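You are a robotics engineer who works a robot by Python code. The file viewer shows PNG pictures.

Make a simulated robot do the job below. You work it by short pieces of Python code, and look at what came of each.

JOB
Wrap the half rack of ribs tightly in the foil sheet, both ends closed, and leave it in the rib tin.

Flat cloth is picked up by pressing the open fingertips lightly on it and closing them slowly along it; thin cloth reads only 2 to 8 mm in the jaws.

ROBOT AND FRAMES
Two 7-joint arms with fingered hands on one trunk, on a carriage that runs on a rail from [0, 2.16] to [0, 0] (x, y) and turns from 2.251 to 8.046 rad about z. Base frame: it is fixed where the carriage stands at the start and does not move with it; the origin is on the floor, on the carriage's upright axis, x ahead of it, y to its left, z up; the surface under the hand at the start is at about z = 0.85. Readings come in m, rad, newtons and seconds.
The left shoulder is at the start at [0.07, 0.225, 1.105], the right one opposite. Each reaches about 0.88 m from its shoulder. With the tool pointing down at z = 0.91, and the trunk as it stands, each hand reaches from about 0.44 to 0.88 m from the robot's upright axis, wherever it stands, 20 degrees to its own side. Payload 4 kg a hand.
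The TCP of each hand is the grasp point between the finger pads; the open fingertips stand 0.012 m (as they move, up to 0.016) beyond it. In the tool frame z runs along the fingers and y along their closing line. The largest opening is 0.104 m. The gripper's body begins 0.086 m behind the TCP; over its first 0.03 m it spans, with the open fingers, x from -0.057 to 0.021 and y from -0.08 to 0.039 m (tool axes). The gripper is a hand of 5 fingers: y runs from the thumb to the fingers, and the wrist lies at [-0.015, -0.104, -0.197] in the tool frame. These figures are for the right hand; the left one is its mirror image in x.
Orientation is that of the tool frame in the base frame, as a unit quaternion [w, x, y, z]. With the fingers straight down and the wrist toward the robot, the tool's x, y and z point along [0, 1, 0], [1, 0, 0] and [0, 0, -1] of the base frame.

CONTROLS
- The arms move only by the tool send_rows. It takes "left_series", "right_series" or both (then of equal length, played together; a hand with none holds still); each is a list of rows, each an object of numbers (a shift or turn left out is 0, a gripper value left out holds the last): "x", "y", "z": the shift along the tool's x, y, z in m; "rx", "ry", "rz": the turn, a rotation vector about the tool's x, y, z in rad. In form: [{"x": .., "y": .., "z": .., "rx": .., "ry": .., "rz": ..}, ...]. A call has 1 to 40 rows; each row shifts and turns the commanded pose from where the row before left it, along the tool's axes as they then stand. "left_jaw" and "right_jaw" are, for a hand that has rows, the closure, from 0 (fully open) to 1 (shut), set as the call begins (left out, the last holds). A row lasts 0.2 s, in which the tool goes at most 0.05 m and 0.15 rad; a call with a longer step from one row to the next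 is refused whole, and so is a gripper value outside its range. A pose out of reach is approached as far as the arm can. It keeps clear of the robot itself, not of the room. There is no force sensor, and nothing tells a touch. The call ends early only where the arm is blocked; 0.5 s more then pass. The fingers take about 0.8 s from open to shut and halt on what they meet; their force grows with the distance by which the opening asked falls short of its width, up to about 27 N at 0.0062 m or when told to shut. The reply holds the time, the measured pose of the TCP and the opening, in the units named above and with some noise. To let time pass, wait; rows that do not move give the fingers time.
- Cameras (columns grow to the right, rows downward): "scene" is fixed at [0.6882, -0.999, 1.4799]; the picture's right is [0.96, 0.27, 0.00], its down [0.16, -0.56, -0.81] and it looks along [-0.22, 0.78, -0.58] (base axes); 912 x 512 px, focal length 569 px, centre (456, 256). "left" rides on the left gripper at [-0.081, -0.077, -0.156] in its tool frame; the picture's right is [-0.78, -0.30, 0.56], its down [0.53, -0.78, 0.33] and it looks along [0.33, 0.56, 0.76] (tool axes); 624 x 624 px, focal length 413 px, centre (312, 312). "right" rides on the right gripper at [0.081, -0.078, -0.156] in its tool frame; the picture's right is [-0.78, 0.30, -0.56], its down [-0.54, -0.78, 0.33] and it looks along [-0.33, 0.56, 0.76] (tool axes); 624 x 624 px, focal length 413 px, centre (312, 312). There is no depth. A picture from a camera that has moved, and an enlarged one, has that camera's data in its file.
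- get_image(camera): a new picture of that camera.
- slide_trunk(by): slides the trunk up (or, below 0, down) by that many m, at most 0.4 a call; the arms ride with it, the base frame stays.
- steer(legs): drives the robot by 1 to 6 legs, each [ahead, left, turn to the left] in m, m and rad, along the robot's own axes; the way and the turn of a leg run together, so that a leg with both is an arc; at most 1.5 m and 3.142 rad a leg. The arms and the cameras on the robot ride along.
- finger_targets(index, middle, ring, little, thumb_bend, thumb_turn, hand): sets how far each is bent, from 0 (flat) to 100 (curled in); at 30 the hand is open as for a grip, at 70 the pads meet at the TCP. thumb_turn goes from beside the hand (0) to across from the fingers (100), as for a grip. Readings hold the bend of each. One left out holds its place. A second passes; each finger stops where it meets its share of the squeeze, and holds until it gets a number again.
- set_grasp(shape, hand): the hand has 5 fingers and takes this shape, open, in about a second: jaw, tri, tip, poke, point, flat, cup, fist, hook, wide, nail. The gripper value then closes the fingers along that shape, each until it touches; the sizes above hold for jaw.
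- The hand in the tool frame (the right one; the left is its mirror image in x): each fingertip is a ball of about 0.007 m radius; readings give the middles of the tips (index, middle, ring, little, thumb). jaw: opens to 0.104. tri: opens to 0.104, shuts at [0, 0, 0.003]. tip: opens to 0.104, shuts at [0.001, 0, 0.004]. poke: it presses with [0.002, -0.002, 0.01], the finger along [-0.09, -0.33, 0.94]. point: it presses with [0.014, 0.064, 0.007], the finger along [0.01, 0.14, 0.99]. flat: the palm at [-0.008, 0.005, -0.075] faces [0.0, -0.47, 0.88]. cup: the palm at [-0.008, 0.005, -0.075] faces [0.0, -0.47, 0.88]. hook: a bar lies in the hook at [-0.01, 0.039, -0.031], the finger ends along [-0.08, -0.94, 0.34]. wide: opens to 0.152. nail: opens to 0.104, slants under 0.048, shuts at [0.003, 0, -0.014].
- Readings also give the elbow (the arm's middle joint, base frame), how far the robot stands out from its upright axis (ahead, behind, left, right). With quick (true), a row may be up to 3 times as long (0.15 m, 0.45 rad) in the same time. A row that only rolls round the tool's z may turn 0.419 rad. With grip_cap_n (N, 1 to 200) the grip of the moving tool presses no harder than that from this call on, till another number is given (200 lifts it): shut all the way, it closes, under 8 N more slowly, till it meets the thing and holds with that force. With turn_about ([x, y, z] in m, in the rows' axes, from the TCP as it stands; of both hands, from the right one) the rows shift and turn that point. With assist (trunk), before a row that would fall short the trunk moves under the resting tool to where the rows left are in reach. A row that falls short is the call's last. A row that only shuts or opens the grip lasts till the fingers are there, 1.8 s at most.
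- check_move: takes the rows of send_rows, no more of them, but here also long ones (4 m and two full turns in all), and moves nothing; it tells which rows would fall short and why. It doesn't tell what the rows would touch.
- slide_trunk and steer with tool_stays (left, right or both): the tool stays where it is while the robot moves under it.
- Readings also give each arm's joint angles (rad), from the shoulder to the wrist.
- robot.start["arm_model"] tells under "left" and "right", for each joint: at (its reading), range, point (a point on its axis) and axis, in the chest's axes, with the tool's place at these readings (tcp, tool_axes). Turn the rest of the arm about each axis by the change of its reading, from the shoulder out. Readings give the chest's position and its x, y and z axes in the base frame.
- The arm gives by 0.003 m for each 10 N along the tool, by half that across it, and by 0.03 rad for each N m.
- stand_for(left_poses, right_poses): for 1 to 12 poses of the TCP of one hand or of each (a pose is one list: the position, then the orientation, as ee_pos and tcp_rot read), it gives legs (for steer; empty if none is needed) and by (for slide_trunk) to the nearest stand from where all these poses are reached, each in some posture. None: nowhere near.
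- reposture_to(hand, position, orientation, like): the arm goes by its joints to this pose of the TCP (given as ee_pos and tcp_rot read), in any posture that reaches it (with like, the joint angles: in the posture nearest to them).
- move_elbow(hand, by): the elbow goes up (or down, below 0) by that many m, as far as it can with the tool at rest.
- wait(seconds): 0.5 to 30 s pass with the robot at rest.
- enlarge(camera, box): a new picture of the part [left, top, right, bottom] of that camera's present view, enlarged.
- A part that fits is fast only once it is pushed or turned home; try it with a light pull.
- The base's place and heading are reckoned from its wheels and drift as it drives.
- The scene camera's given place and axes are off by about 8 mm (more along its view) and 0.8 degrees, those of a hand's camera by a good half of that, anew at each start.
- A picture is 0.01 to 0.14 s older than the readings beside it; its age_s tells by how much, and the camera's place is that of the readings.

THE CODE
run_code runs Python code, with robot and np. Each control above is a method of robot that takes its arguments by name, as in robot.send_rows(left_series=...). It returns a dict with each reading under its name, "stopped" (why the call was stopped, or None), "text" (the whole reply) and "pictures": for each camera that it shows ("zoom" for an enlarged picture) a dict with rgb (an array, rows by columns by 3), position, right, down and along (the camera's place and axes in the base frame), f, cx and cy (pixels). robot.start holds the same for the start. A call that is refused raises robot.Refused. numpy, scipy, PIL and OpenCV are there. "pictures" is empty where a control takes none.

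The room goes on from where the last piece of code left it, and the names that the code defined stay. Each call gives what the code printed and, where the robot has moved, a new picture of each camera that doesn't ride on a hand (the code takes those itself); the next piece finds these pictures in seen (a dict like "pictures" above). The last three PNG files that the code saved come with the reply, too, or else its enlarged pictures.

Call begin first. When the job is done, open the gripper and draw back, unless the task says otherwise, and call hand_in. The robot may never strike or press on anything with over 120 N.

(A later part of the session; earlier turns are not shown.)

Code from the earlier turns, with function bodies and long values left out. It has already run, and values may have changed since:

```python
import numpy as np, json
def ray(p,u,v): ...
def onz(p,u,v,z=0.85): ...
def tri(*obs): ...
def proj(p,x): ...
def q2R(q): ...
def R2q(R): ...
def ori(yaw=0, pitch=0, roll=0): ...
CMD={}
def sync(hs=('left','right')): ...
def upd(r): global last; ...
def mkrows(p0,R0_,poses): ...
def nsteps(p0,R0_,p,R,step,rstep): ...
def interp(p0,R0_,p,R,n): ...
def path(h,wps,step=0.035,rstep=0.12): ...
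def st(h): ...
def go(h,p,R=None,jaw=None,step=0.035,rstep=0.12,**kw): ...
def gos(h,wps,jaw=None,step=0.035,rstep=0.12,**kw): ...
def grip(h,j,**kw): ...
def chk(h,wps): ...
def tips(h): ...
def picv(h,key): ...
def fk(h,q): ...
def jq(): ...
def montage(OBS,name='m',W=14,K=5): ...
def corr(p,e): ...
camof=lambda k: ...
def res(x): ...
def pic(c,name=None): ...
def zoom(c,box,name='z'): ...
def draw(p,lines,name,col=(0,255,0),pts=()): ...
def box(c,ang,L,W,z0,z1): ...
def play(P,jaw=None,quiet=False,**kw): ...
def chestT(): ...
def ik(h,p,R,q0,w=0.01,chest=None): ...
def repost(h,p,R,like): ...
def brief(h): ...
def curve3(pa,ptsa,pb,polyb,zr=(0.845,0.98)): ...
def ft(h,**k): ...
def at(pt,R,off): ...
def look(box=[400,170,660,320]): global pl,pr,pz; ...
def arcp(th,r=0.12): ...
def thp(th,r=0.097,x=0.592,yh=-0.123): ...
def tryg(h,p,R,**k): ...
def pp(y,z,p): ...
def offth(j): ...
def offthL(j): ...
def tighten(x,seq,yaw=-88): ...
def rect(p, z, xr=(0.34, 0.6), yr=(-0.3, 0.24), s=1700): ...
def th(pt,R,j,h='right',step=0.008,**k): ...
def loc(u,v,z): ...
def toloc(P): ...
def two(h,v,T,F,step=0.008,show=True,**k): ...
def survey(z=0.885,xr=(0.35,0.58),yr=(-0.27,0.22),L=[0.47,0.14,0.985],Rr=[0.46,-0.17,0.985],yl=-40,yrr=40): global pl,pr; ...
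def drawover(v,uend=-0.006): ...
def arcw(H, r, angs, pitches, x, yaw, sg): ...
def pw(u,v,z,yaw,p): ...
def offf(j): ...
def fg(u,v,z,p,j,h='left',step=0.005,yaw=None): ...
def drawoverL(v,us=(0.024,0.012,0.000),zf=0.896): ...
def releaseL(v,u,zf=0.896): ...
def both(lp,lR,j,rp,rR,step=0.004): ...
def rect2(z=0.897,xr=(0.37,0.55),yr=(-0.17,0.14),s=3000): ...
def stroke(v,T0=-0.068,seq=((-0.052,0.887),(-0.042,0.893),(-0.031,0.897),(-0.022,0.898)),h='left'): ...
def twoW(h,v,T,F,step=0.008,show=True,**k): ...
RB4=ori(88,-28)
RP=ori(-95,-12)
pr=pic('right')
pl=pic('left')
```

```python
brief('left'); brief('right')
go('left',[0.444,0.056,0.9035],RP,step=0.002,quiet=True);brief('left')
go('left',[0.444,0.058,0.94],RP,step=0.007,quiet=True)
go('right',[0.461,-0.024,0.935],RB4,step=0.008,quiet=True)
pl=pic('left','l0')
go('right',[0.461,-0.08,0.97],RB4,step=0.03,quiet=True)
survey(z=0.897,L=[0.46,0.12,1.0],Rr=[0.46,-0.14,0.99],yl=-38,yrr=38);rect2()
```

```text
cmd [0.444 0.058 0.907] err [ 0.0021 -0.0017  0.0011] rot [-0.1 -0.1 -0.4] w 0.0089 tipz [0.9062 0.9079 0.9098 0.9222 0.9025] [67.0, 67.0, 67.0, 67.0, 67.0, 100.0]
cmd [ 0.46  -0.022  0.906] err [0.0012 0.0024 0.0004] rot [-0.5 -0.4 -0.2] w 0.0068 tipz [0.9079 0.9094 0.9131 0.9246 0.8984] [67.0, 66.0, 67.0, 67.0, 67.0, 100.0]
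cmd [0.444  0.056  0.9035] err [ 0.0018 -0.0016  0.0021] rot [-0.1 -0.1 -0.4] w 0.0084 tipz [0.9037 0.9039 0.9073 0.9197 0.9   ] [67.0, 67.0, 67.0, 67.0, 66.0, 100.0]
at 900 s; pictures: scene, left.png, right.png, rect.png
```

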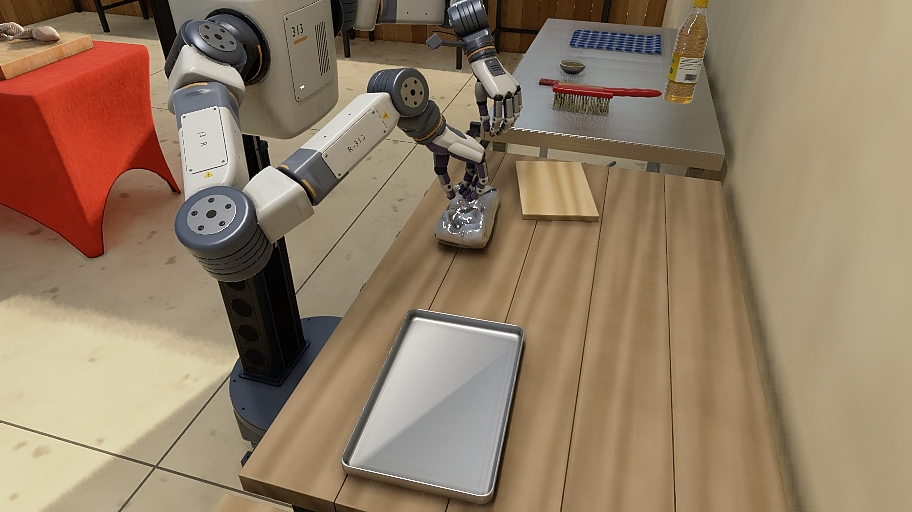

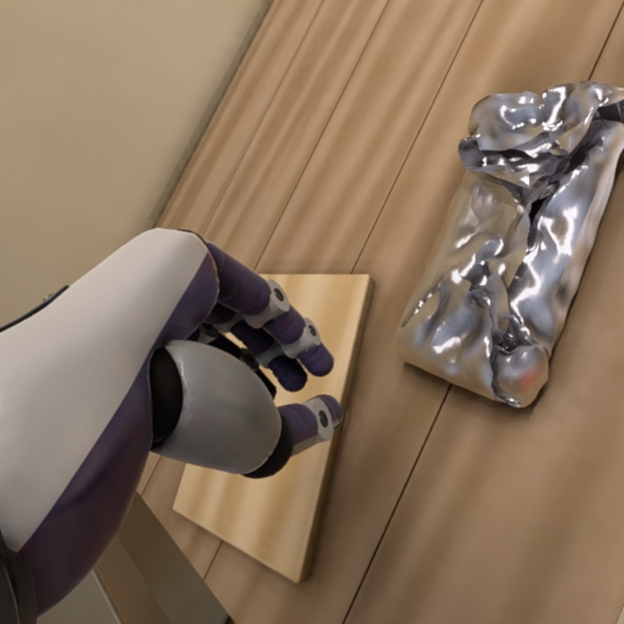

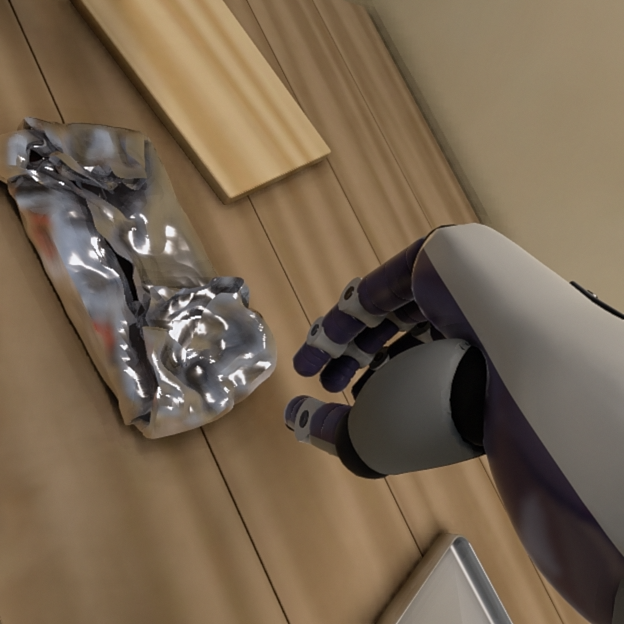

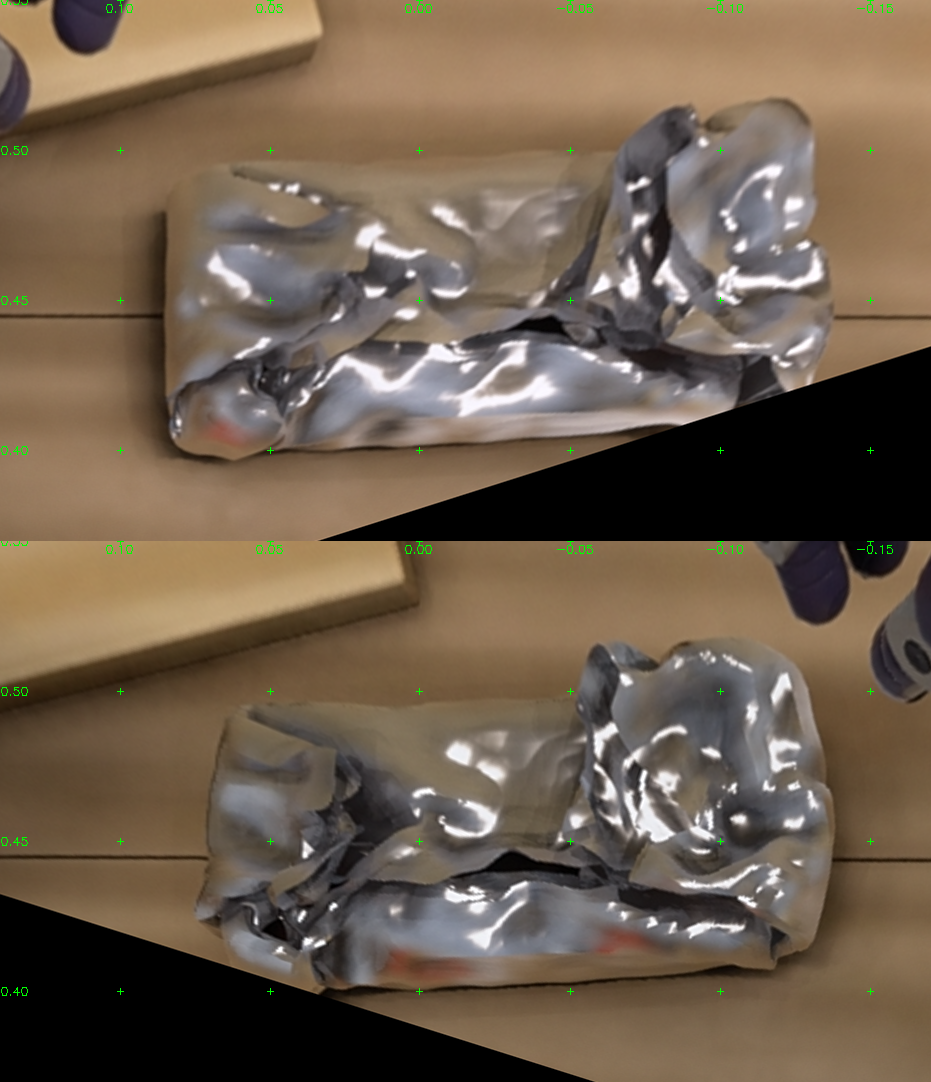

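```python
PC=np.array([0.456,-0.025]);PY=3
go('right',[0.47,-0.22,0.99],ori(65,-10),quiet=True)
v=-0.008
two('left',v,(-0.046,0.94),(0.036,0.945),step=0.03,grip_cap_n=10,show=False)
two('left',v,(-0.042,0.901),(0.036,0.907),step=0.008)
two('left',v,(-0.032,0.898),(0.032,0.899),step=0.004)
zr=zoom('right',[40,20,340,320],'z0')
two('left',v,(-0.030,0.898),(0.018,0.897),step=0.004)
pl=pic('left');zr=zoom('right',[40,20,340,320],'zr')
```

```text
j0.40 p-4 [[0.0383, -0.0142, 0.9054], [0.0369, 0.003, 0.9051], [0.0384, 0.0189, 0.9095], [-0.0398, -0.009, 0.9011]] [46.0, 46.0, 46.0, 47.0, 46.0, 100.0]
j0.53 p-1 [[0.0356, -0.0149, 0.9002], [0.0347, 0.0032, 0.8998], [0.0332, 0.0196, 0.9034], [-0.027, -0.0093, 0.9003]] [51.0, 51.0, 52.0, 51.0, 51.0, 100.0]
j0.68 p1 [[0.0133, -0.0141, 0.8978], [0.0177, 0.0033, 0.8978], [0.0159, 0.0195, 0.9008], [-0.0169, -0.0094, 0.9015]] [63.0, 59.0, 61.0, 61.0, 61.0, 100.0]
at 908 s; pictures: scene, z0.png, left.png, zr.png
```

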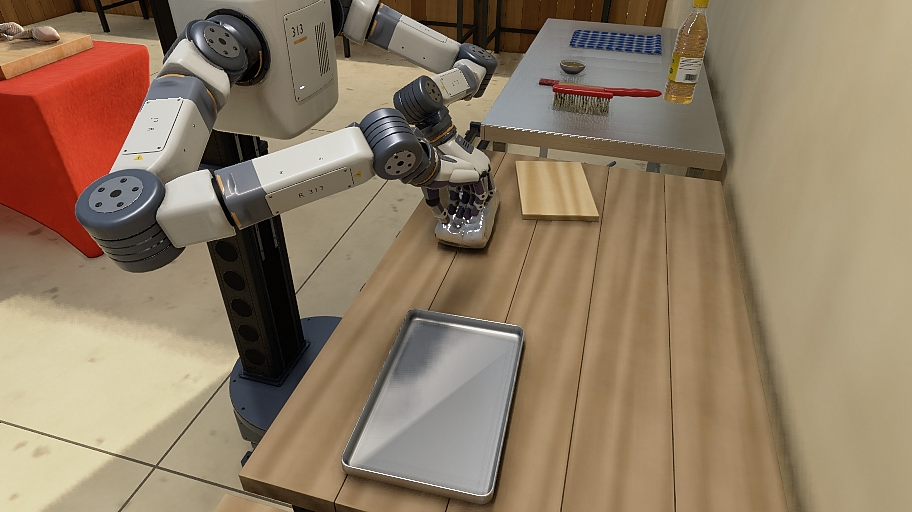

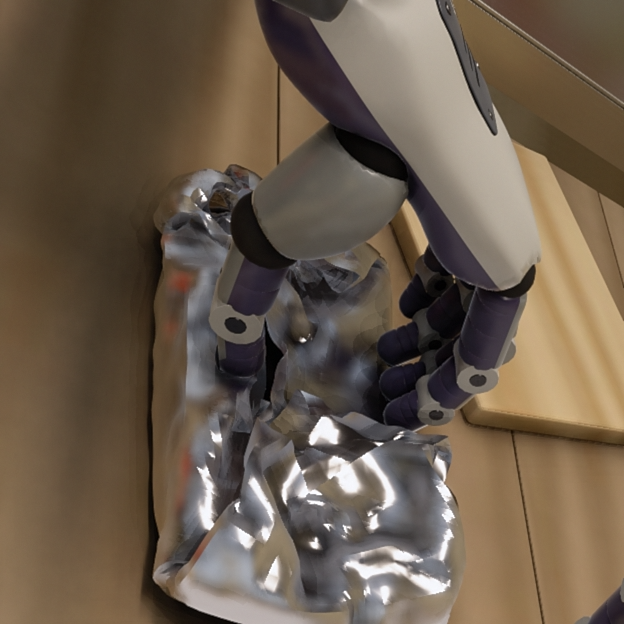

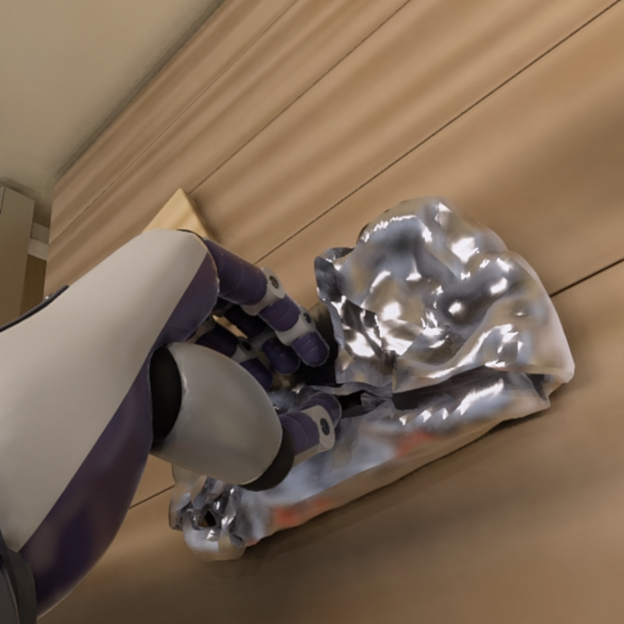

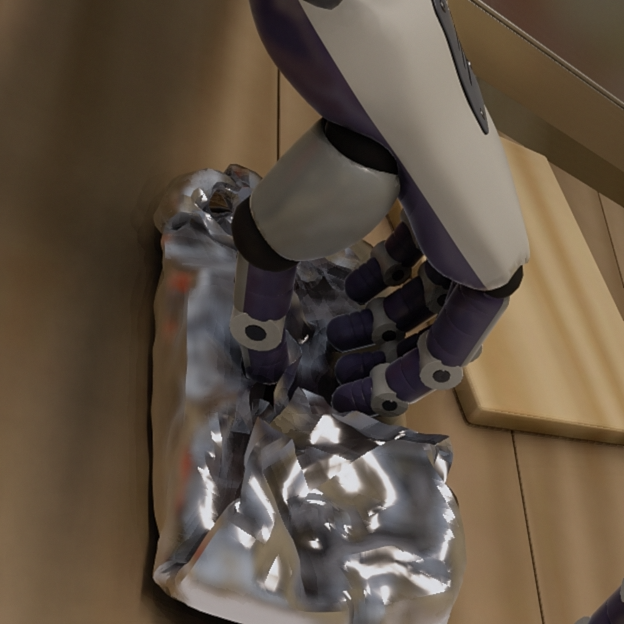

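```python
go('left',CMD['left'][0]+[0,0,0.035],step=0.008,quiet=True)
go('left',[0.45,0.06,0.975],ori(-15,-15),jaw=0.2,quiet=True)
RB5=ori(90,-10)
go('right',[0.462,-0.092,0.95],RB5,quiet=True)
go('right',[0.462,-0.088,0.906],RB5,step=0.006,quiet=True);brief('right')
pl=pic('left','l0')
go('right',[0.462,-0.090,0.935],RB5,step=0.008,quiet=True)
RBr=ori(90,-36)
go('right',*at([0.455,-0.096,0.93],RBr,offth(0.92)),quiet=True)
th([0.455,-0.096,0.900],RBr,0.92,step=0.006)
pl=pic('left');pr=pic('right')
```

```text
cmd [ 0.462 -0.088  0.906] err [0.0012 0.0025 0.0009] rot [-0.4  0.  -0. ] w 0.0068 tipz [0.9048 0.9047 0.91   0.922  0.9022] [67.0, 66.0, 67.0, 67.0, 67.0, 100.0]
[ 0.4567 -0.0951  0.899 ] [67.0, 100.0] [ 0.0016  0.0018 -0.001 ]
at 918 s; pictures: scene, l0.png, left.png, right.png
```

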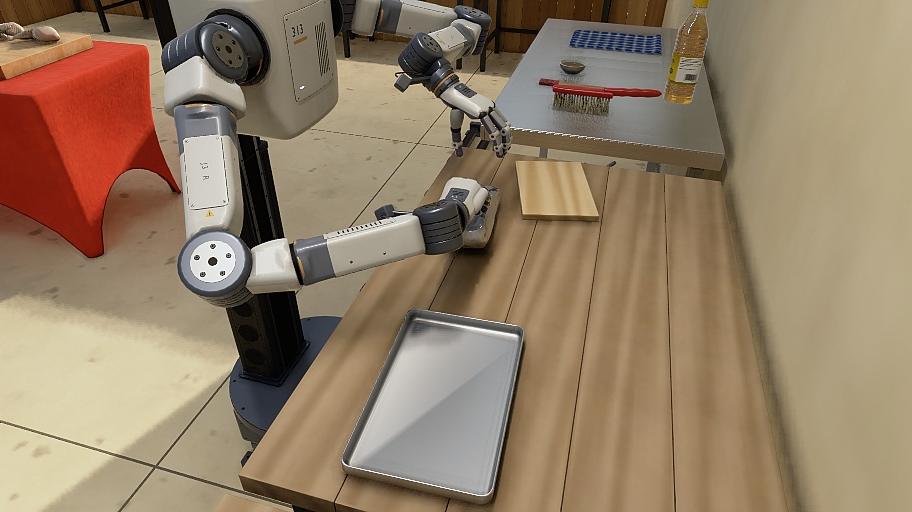

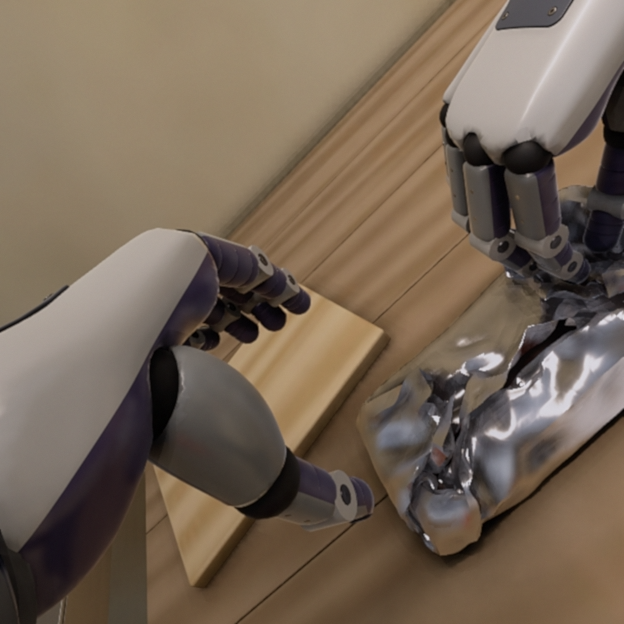

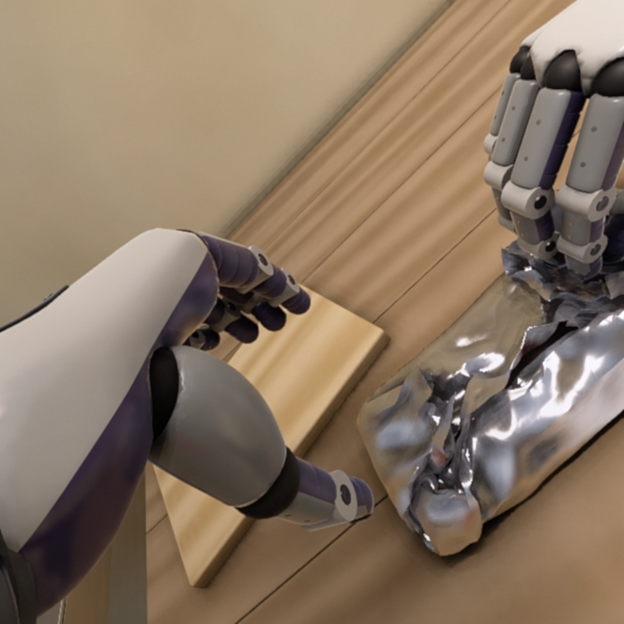

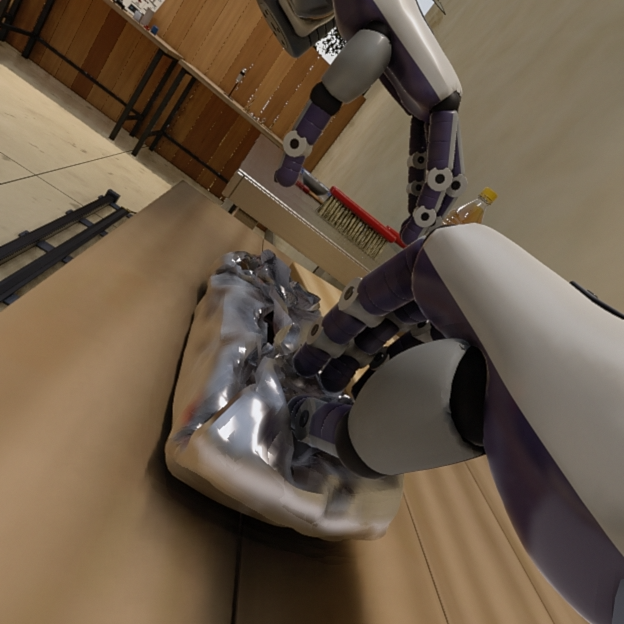

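```python
Rt=ori(-5,-28)
w1=at([0.398,-0.026,0.935],Rt,offth(0.2));w2=at([0.398,-0.026,0.893],Rt,offth(0.2));w3=at([0.44,-0.028,0.895],Rt,offth(0.2))
r=chk('left',[w1,w2,w3])
if 'every row' in r['text']:
    go('left',*w1,quiet=True)
    th([0.398,-0.026,0.889],Rt,0.2,h='left',step=0.01)
    th([0.411,-0.027,0.892],Rt,0.2,h='left',step=0.004)
    zr=zoom('right',[130,200,430,500],'z0')
    th([0.424,-0.028,0.8945],Rt,0.2,h='left',step=0.004)
    zl=zoom('left',[220,260,560,600],'zl');zr=zoom('right',[130,200,430,500],'zr')
```

```text
every row is in reach
left fingertips at the last pose, as now bent (base frame): [[0.53, -0.042, 0.941], [0.531, -0.025, 0.941], [0.531, -0.008, 0.945], [0.524, 0.007, 0.958], [0.442, -0.029, 0.896]]
[ 0.3998 -0.0266  0.8902] [38.0, 99.0] [ 0.0015 -0.0001  0.0012]
[ 0.414  -0.0271  0.8926] [38.0, 99.0] [0.0027 0.0004 0.0006]
[ 0.4288 -0.0288  0.8964] [38.0, 99.0] [ 0.0045 -0.0003  0.0019]
at 924 s; pictures: scene, z0.png, zl.png, zr.png
```

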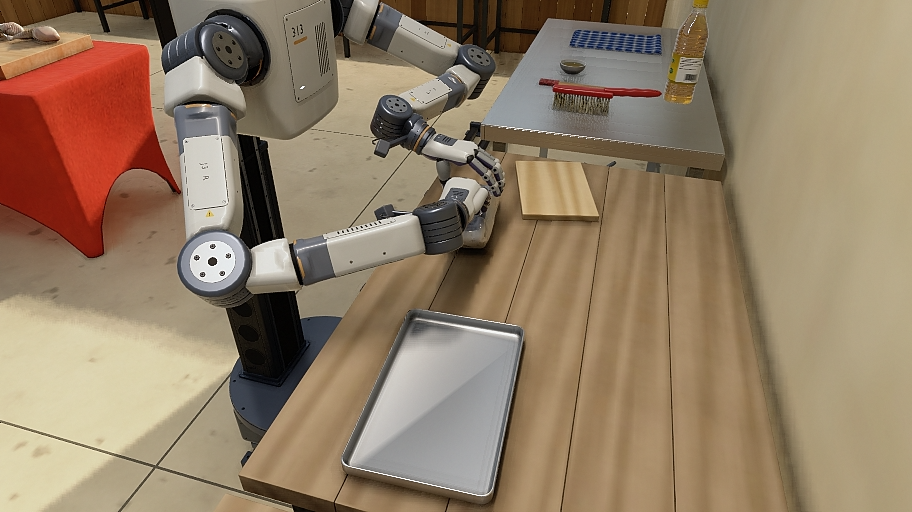

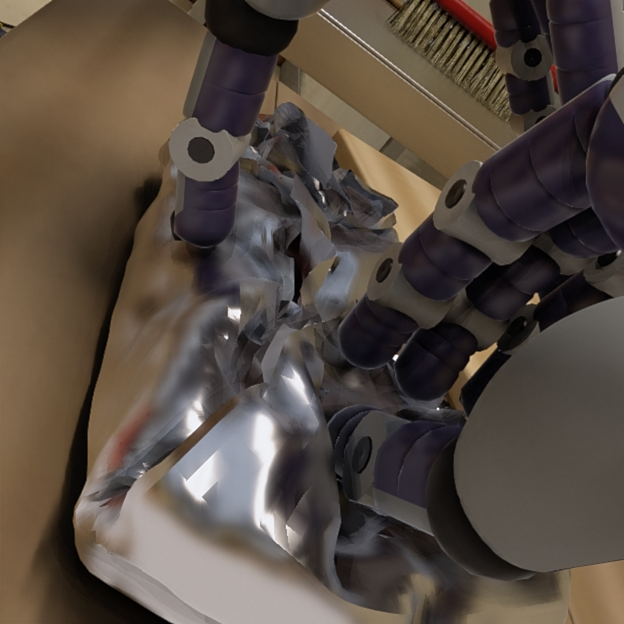

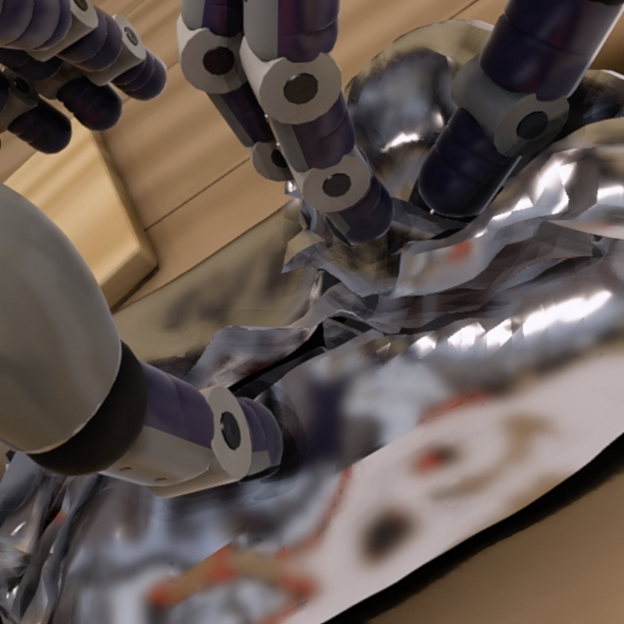

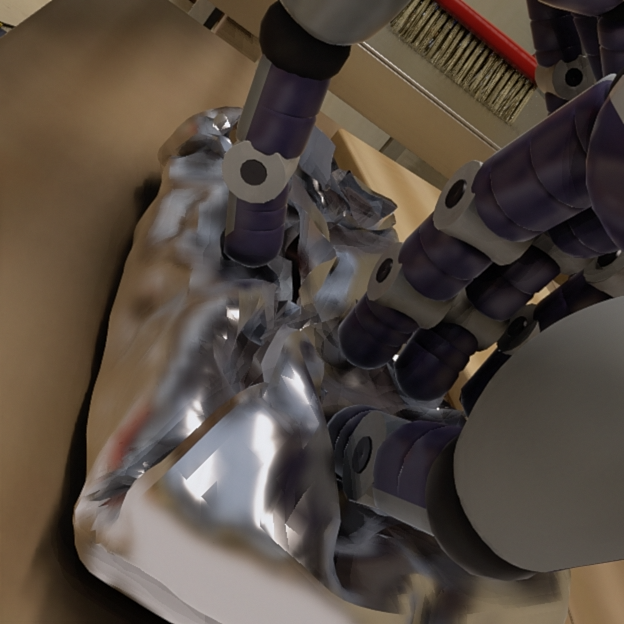

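```python
th([0.424,-0.024,0.93],Rt,0.2,h='left',step=0.01)
v=-0.003
fg(0.028,v,0.925,-4,0.3,step=0.02)
fg(0.026,v,0.8955,-4,0.3,step=0.007)
fg(0.010,v,0.895,-4,0.3,step=0.004)
zl=zoom('left',[180,220,520,560],'z0')
fg(-0.004,v,0.8955,-4,0.3,step=0.004)
zl=zoom('left',[180,220,520,560],'zl');zr=zoom('right',[130,200,430,500],'zr')
```

```text
[ 0.4279 -0.0255  0.9318] [38.0, 99.0] [ 0.0036 -0.001   0.0018]
[[0.0295, -0.0095, 0.9258], [0.0292, 0.0064, 0.9258], [0.029, 0.0241, 0.9295], [-0.0582, -0.005, 0.9207]] [42.0, 42.0, 42.0, 43.0, 42.0, 99.0]
[[0.0287, -0.0091, 0.8961], [0.0284, 0.0068, 0.8961], [0.0282, 0.0245, 0.8998], [-0.0589, -0.0045, 0.891]] [42.0, 42.0, 42.0, 43.0, 42.0, 99.0]
[[0.0134, -0.0103, 0.8973], [0.013, 0.0056, 0.8973], [0.0128, 0.0233, 0.901], [-0.0743, -0.0057, 0.892]] [42.0, 42.0, 42.0, 43.0, 42.0, 99.0]
[[-0.0027, -0.0099, 0.8963], [-0.0031, 0.006, 0.8963], [-0.0033, 0.0237, 0.9], [-0.0904, -0.0054, 0.891]] [42.0, 42.0, 42.0, 43.0, 42.0, 99.0]
at 931 s; pictures: scene, z0.png, zl.png, zr.png
```

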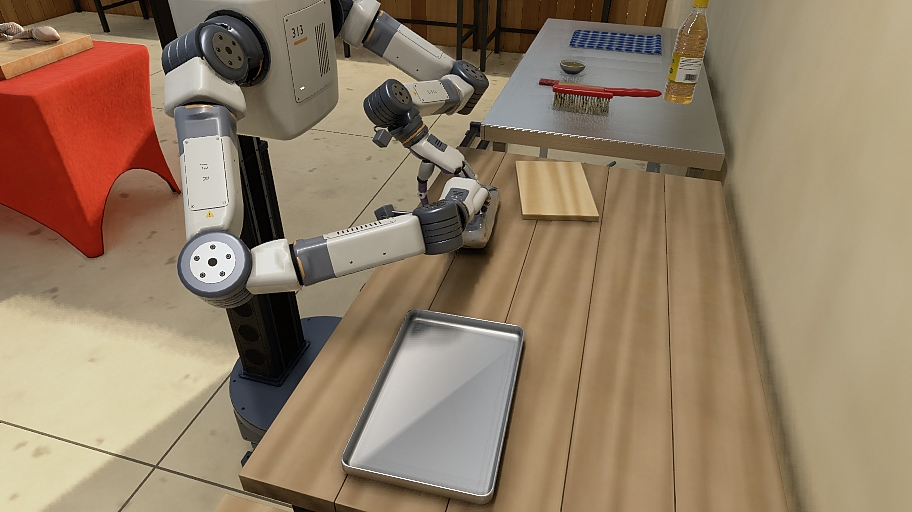

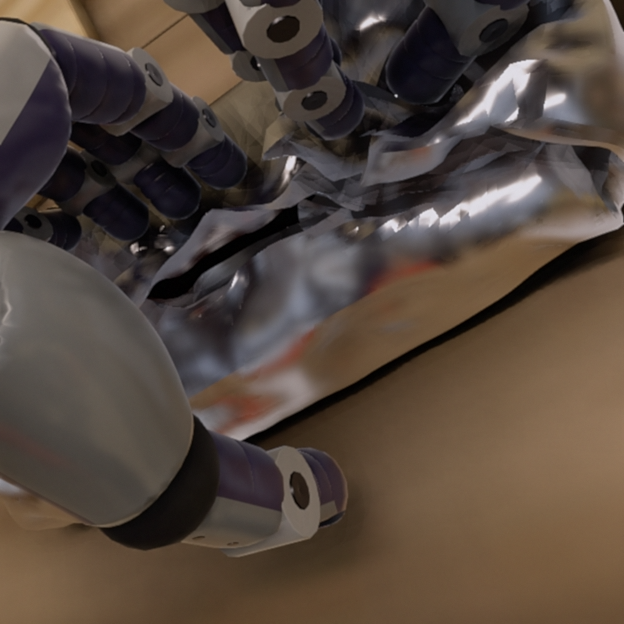

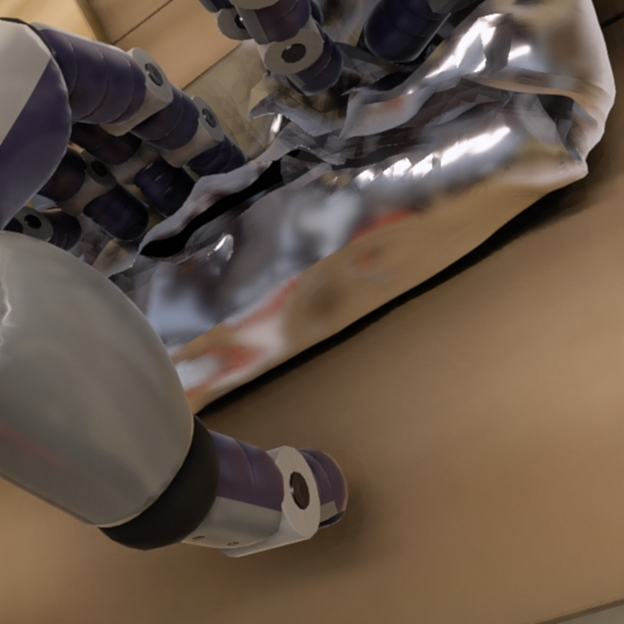

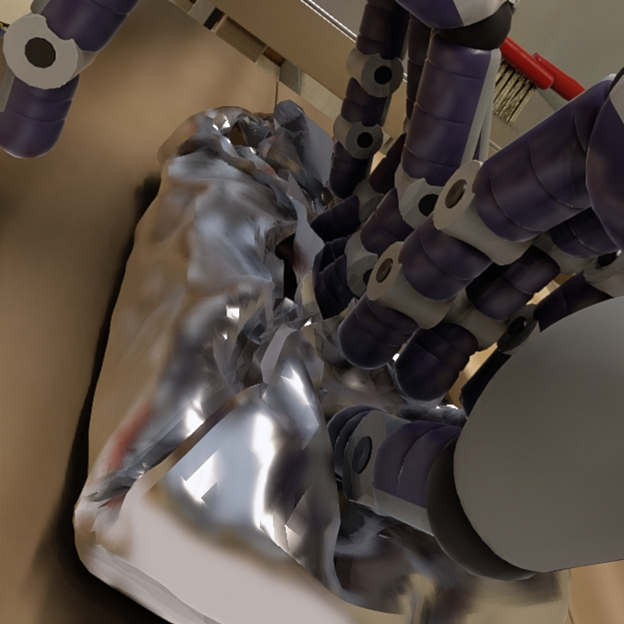

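```python
fg(-0.012,v,0.8945,-4,0.3,step=0.003)
zl=zoom('left',[180,200,520,540],'z0')
fg(-0.021,v,0.8935,-4,0.3,step=0.003)
zl=zoom('left',[180,200,520,540],'zl');zr=zoom('right',[130,200,430,500],'zr')
```

```text
[[-0.0085, -0.01, 0.8977], [-0.0088, 0.0059, 0.8977], [-0.009, 0.0236, 0.9014], [-0.0961, -0.0055, 0.8926]] [42.0, 42.0, 42.0, 43.0, 42.0, 99.0]
[[-0.019, -0.0076, 0.8959], [-0.0194, 0.0083, 0.896], [-0.0196, 0.026, 0.8997], [-0.1067, -0.003, 0.8907]] [42.0, 42.0, 42.0, 43.0, 42.0, 99.0]
at 933 s; pictures: scene, z0.png, zl.png, zr.png
```

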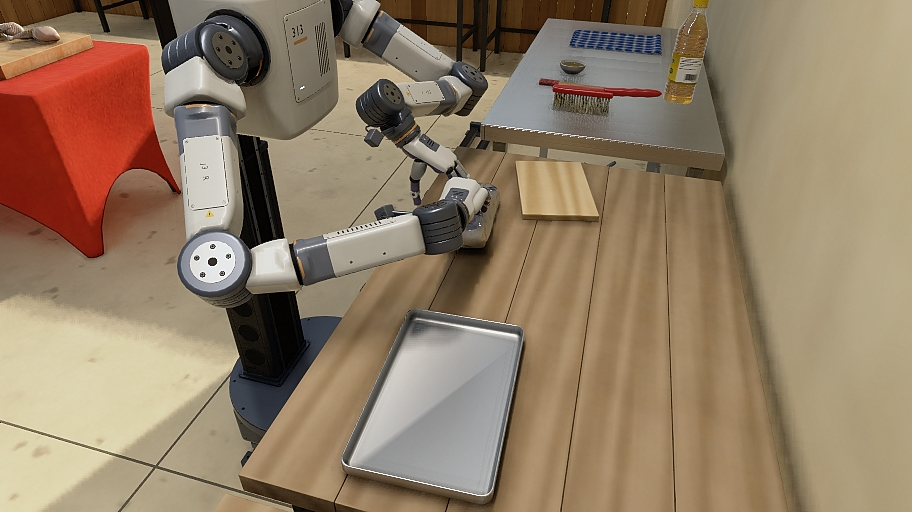

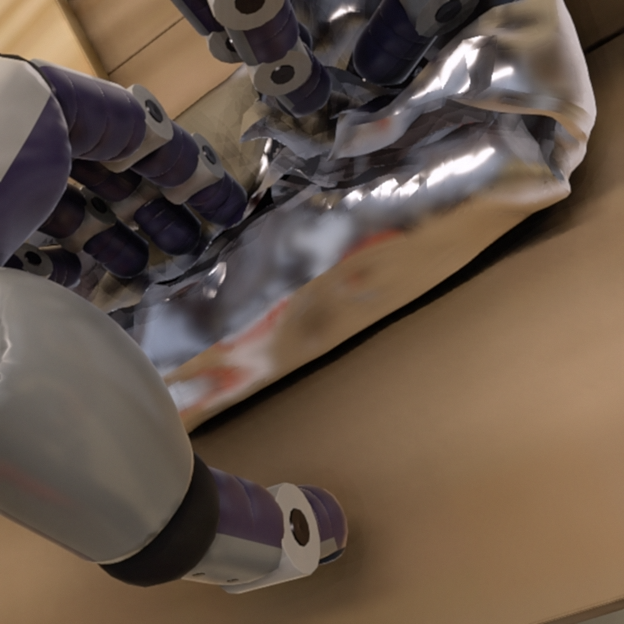

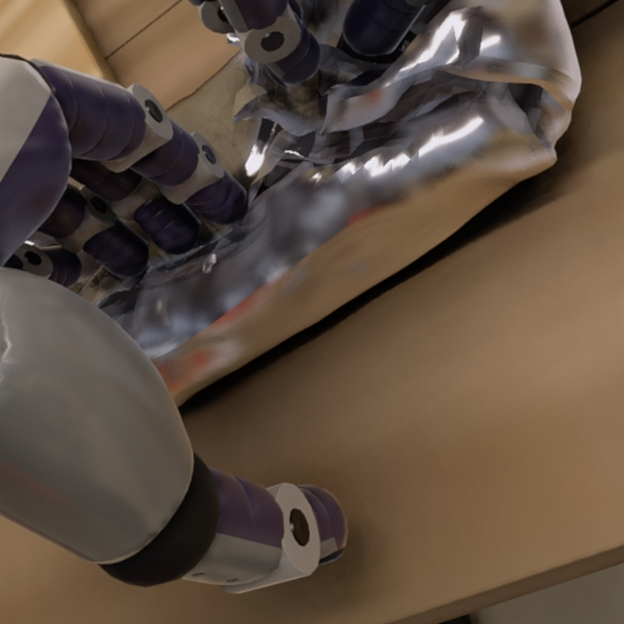

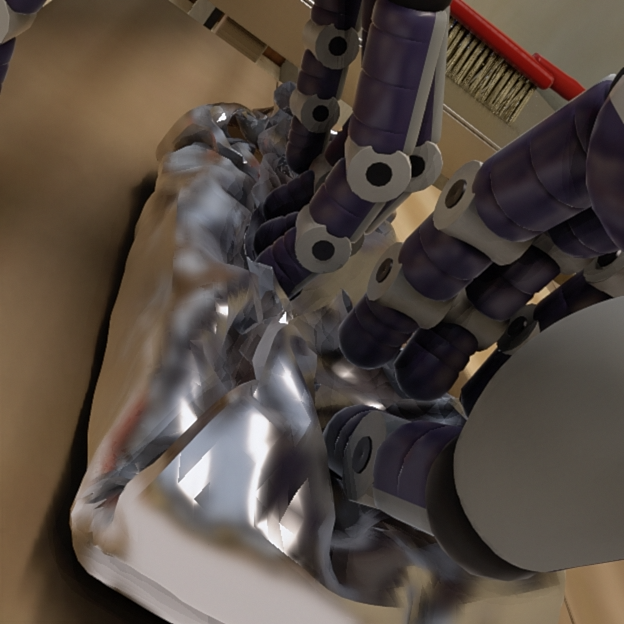

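```python
fg(-0.020,v,0.925,-4,0.3,step=0.006)
th([0.455,-0.097,0.93],RBr,0.92,step=0.007)
go('left',[0.45,0.04,0.975],ori(-15,-5),quiet=True)
go('right',[0.461,-0.11,0.97],RB4,step=0.03,quiet=True)
survey(z=0.895,L=[0.45,0.10,0.975],Rr=[0.45,-0.15,0.97],yl=-38,yrr=38);rect2(0.895)
```

```text
[[-0.0184, -0.0108, 0.9269], [-0.0188, 0.0051, 0.9269], [-0.019, 0.0228, 0.9306], [-0.1061, -0.0063, 0.9216]] [42.0, 42.0, 42.0, 43.0, 42.0, 99.0]
[ 0.4556 -0.0964  0.9293] [67.0, 100.0] [ 0.0005  0.0015 -0.0007]
at 941 s; pictures: scene, left.png, right.png, rect.png
```

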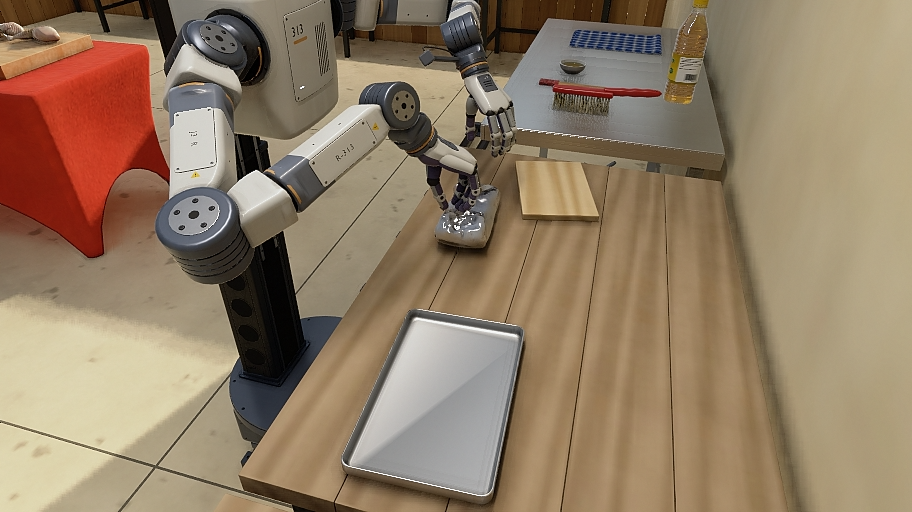

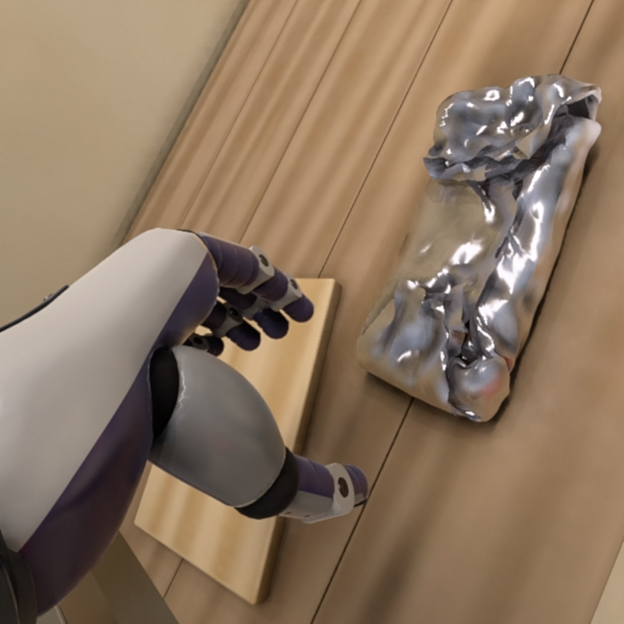

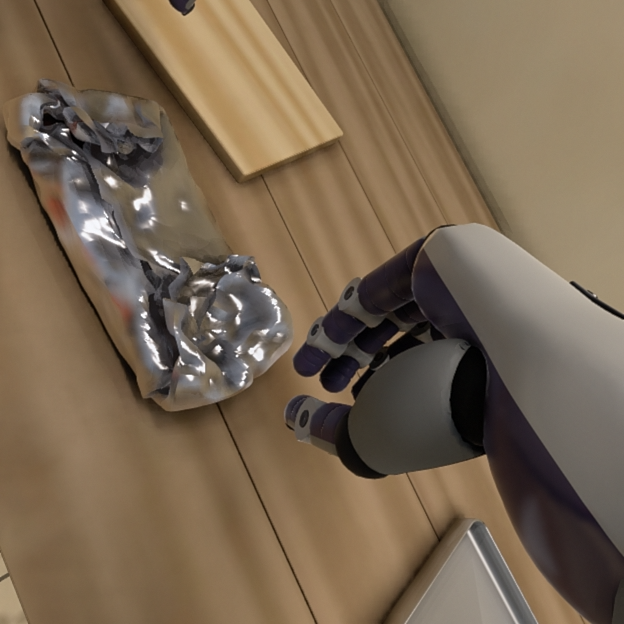

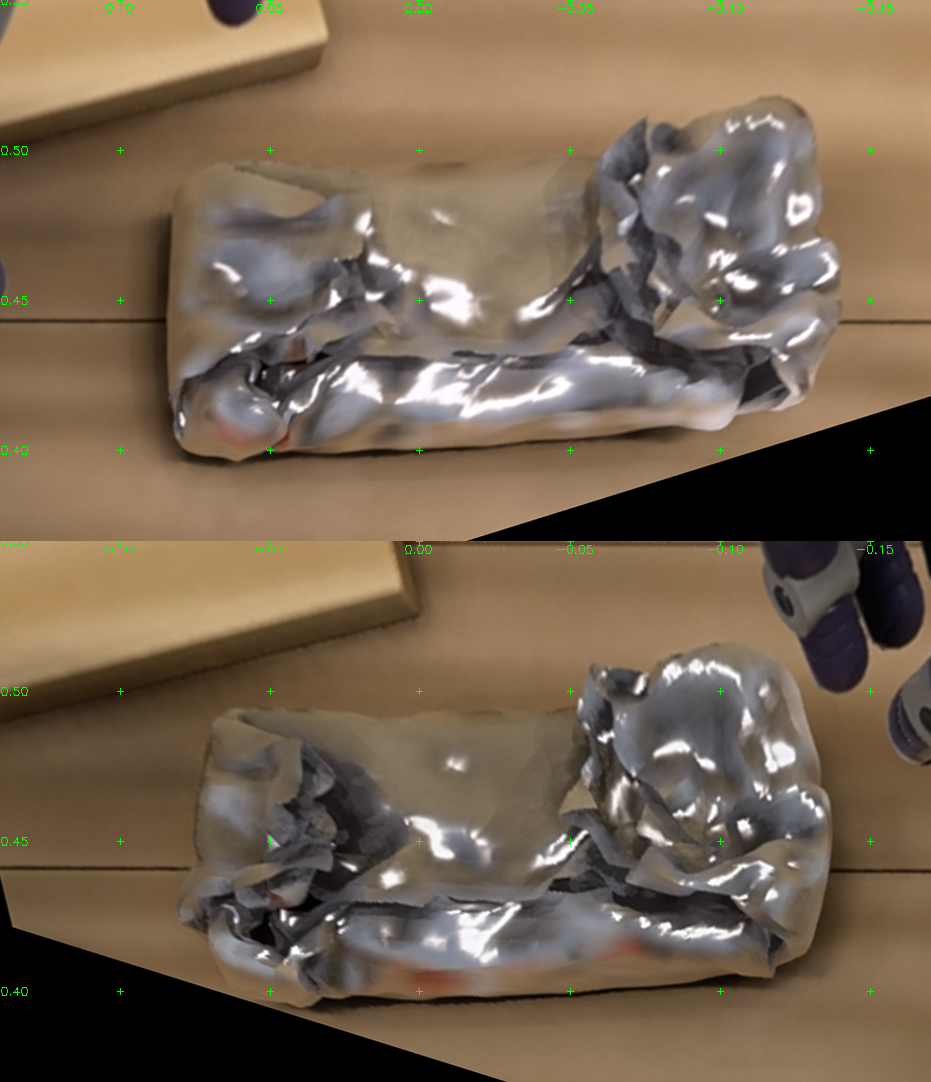

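```python
zl=zoom('left',[350,260,530,440],'zl');zr=zoom('right',[0,60,190,250],'zr');z1=zoom('left',[410,50,620,260],'z1')
```

```text
at 941 s; pictures: zl.png, zr.png, z1.png
```

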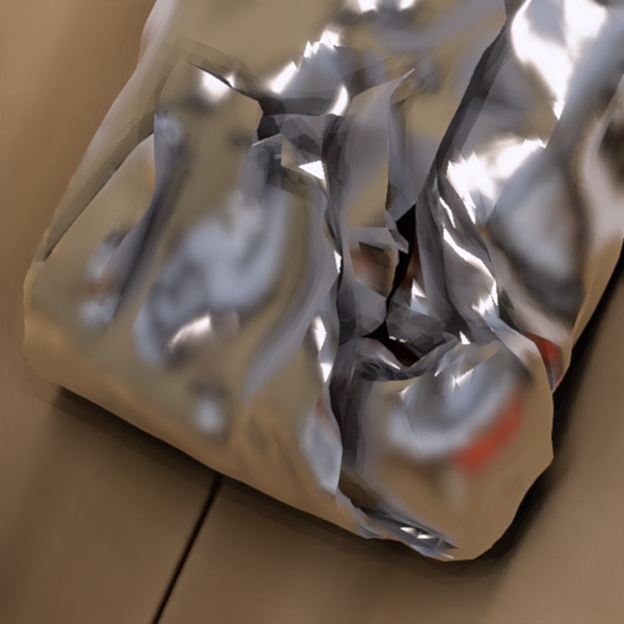

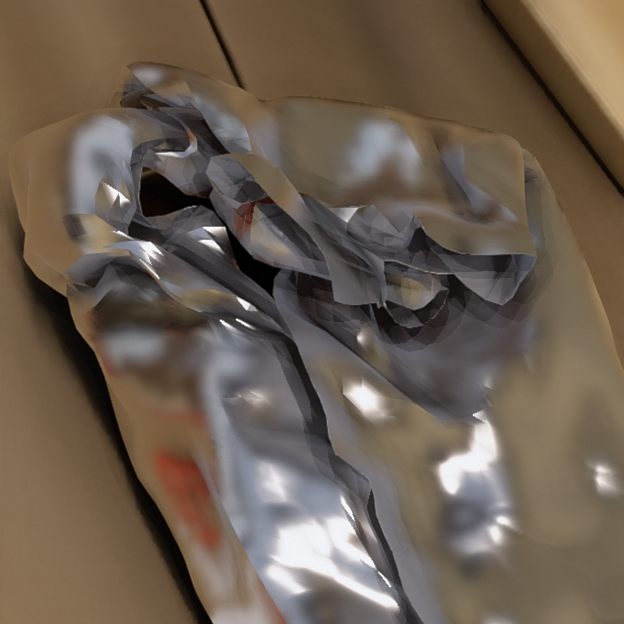

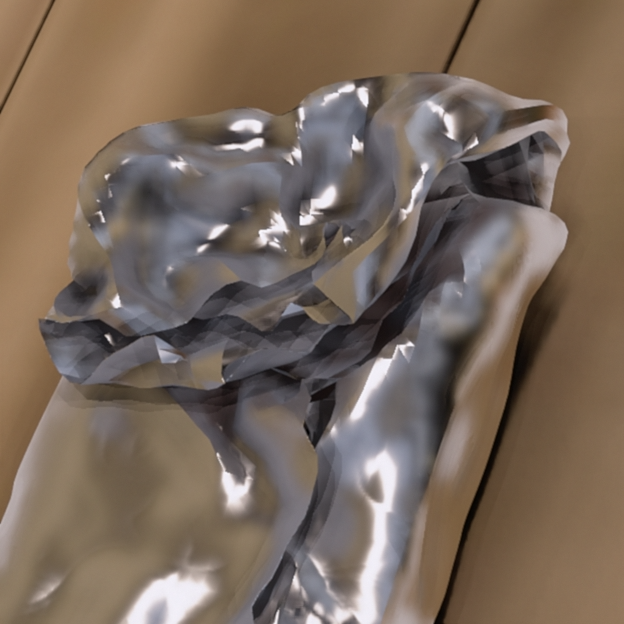

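```python
go('right',[0.455,-0.17,0.97],ori(60,-10),quiet=True)
Rc=ori(-40,-30)
w1=at([0.392,0.078,0.94],Rc,offth(0.3));w2=at([0.394,0.076,0.903],Rc,offth(0.3));w3=at([0.424,0.056,0.896],Rc,offth(0.3))
r=chk('left',[w1,w2,w3])
if 'every row' in r['text']:
    go('left',*w1,jaw=0.3,quiet=True)
    th([0.398,0.072,0.900],Rc,0.3,h='left',step=0.01)
    th([0.411,0.064,0.897],Rc,0.3,h='left',step=0.004)
    zl=zoom('left',[250,340,510,600],'z0')
    th([0.421,0.057,0.895],Rc,0.3,h='left',step=0.004)
    zl=zoom('left',[250,340,510,600],'zl');zr=zoom('right',[60,60,300,300],'zr')
```

```text
every row is in reach
left fingertips at the last pose, as now bent (base frame): [[0.481, 0.002, 0.94], [0.492, 0.015, 0.94], [0.502, 0.029, 0.943], [0.506, 0.044, 0.955], [0.427, 0.055, 0.897]]
[0.3993 0.0702 0.9007] [42.0, 99.0] [ 0.0014 -0.0007  0.0004]
[0.4141 0.0622 0.8994] [41.0, 99.0] [ 0.0036 -0.0008  0.0022]
[0.4234 0.0561 0.8965] [41.0, 99.0] [ 0.0029 -0.      0.0013]
at 948 s; pictures: scene, z0.png, zl.png, zr.png
```

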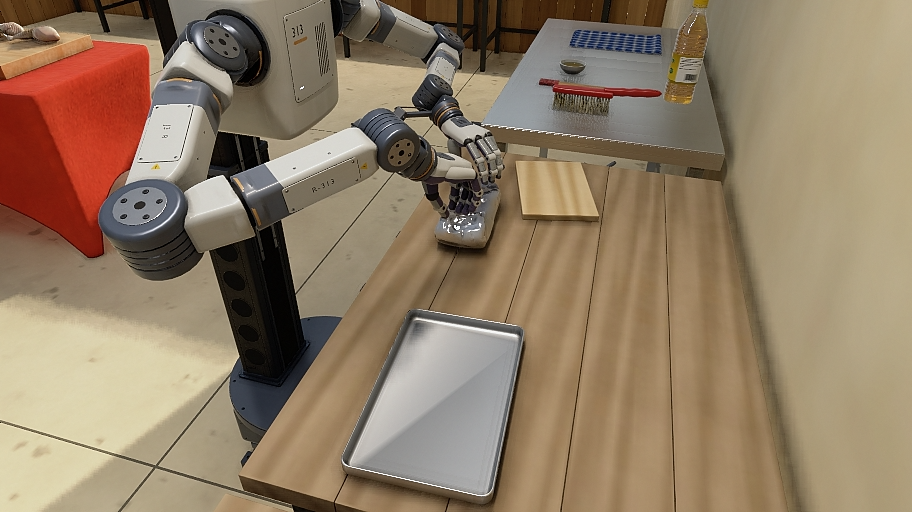

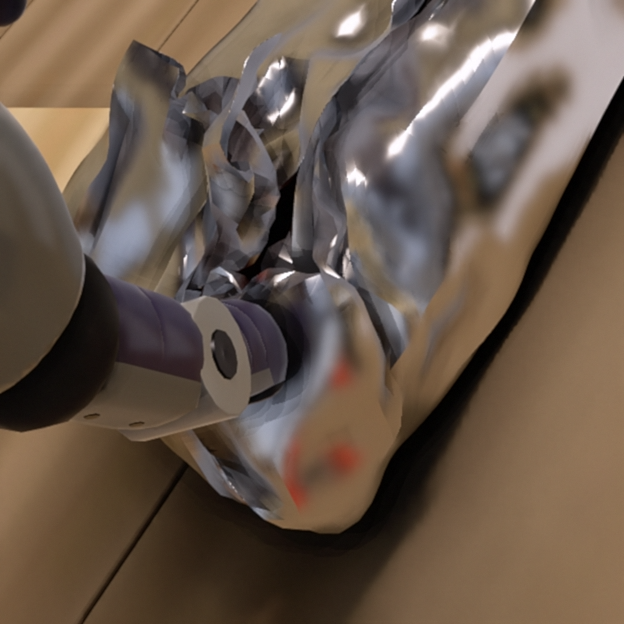

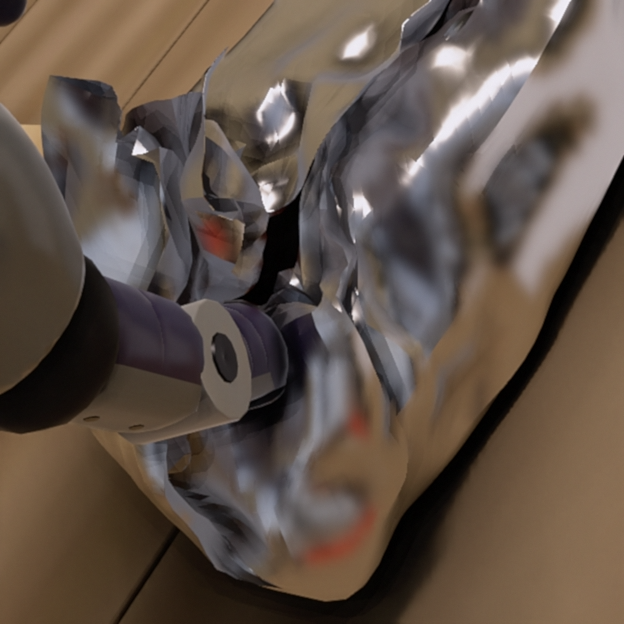

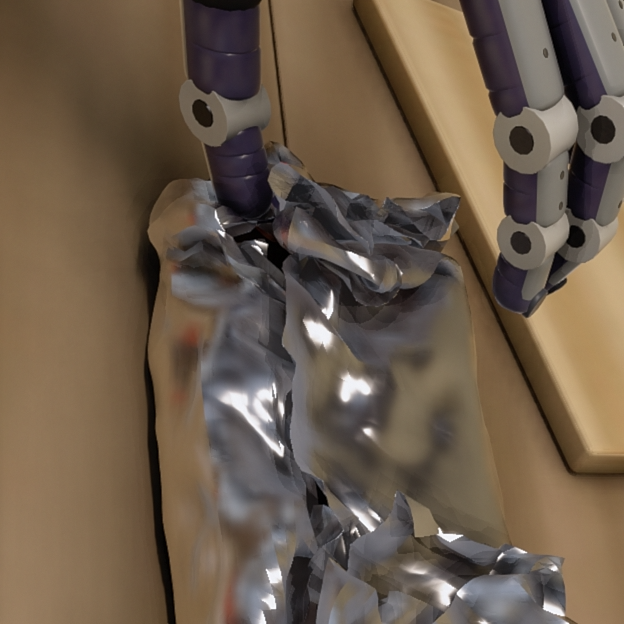

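```python
th([0.418,0.062,0.93],Rc,0.3,h='left',step=0.008)
RP=ori(-88,-8)
go('left',[0.452,0.056,0.945],RP,jaw=0.92,quiet=True)
go('left',[0.449,0.050,0.915],RP,step=0.008,quiet=True)
go('left',[0.437,0.046,0.902],RP,step=0.004,quiet=True);brief('left')
zr=zoom('right',[60,60,300,300],'z0')
go('left',[0.437,0.047,0.935],RP,step=0.006,quiet=True)
zr=zoom('right',[60,60,300,300],'zr');pl=pic('left')
```

```text
[0.4214 0.0613 0.9301] [42.0, 99.0] [ 0.0031 -0.     -0.    ]
cmd [0.437 0.046 0.902] err [0.0031 0.0001 0.0014] rot [ 0.1  0.1 -0.3] w 0.0089 tipz [0.9003 0.9011 0.9043 0.9165 0.8983] [68.0, 67.0, 67.0, 67.0, 66.0, 100.0]
at 956 s; pictures: scene, z0.png, zr.png, left.png
```

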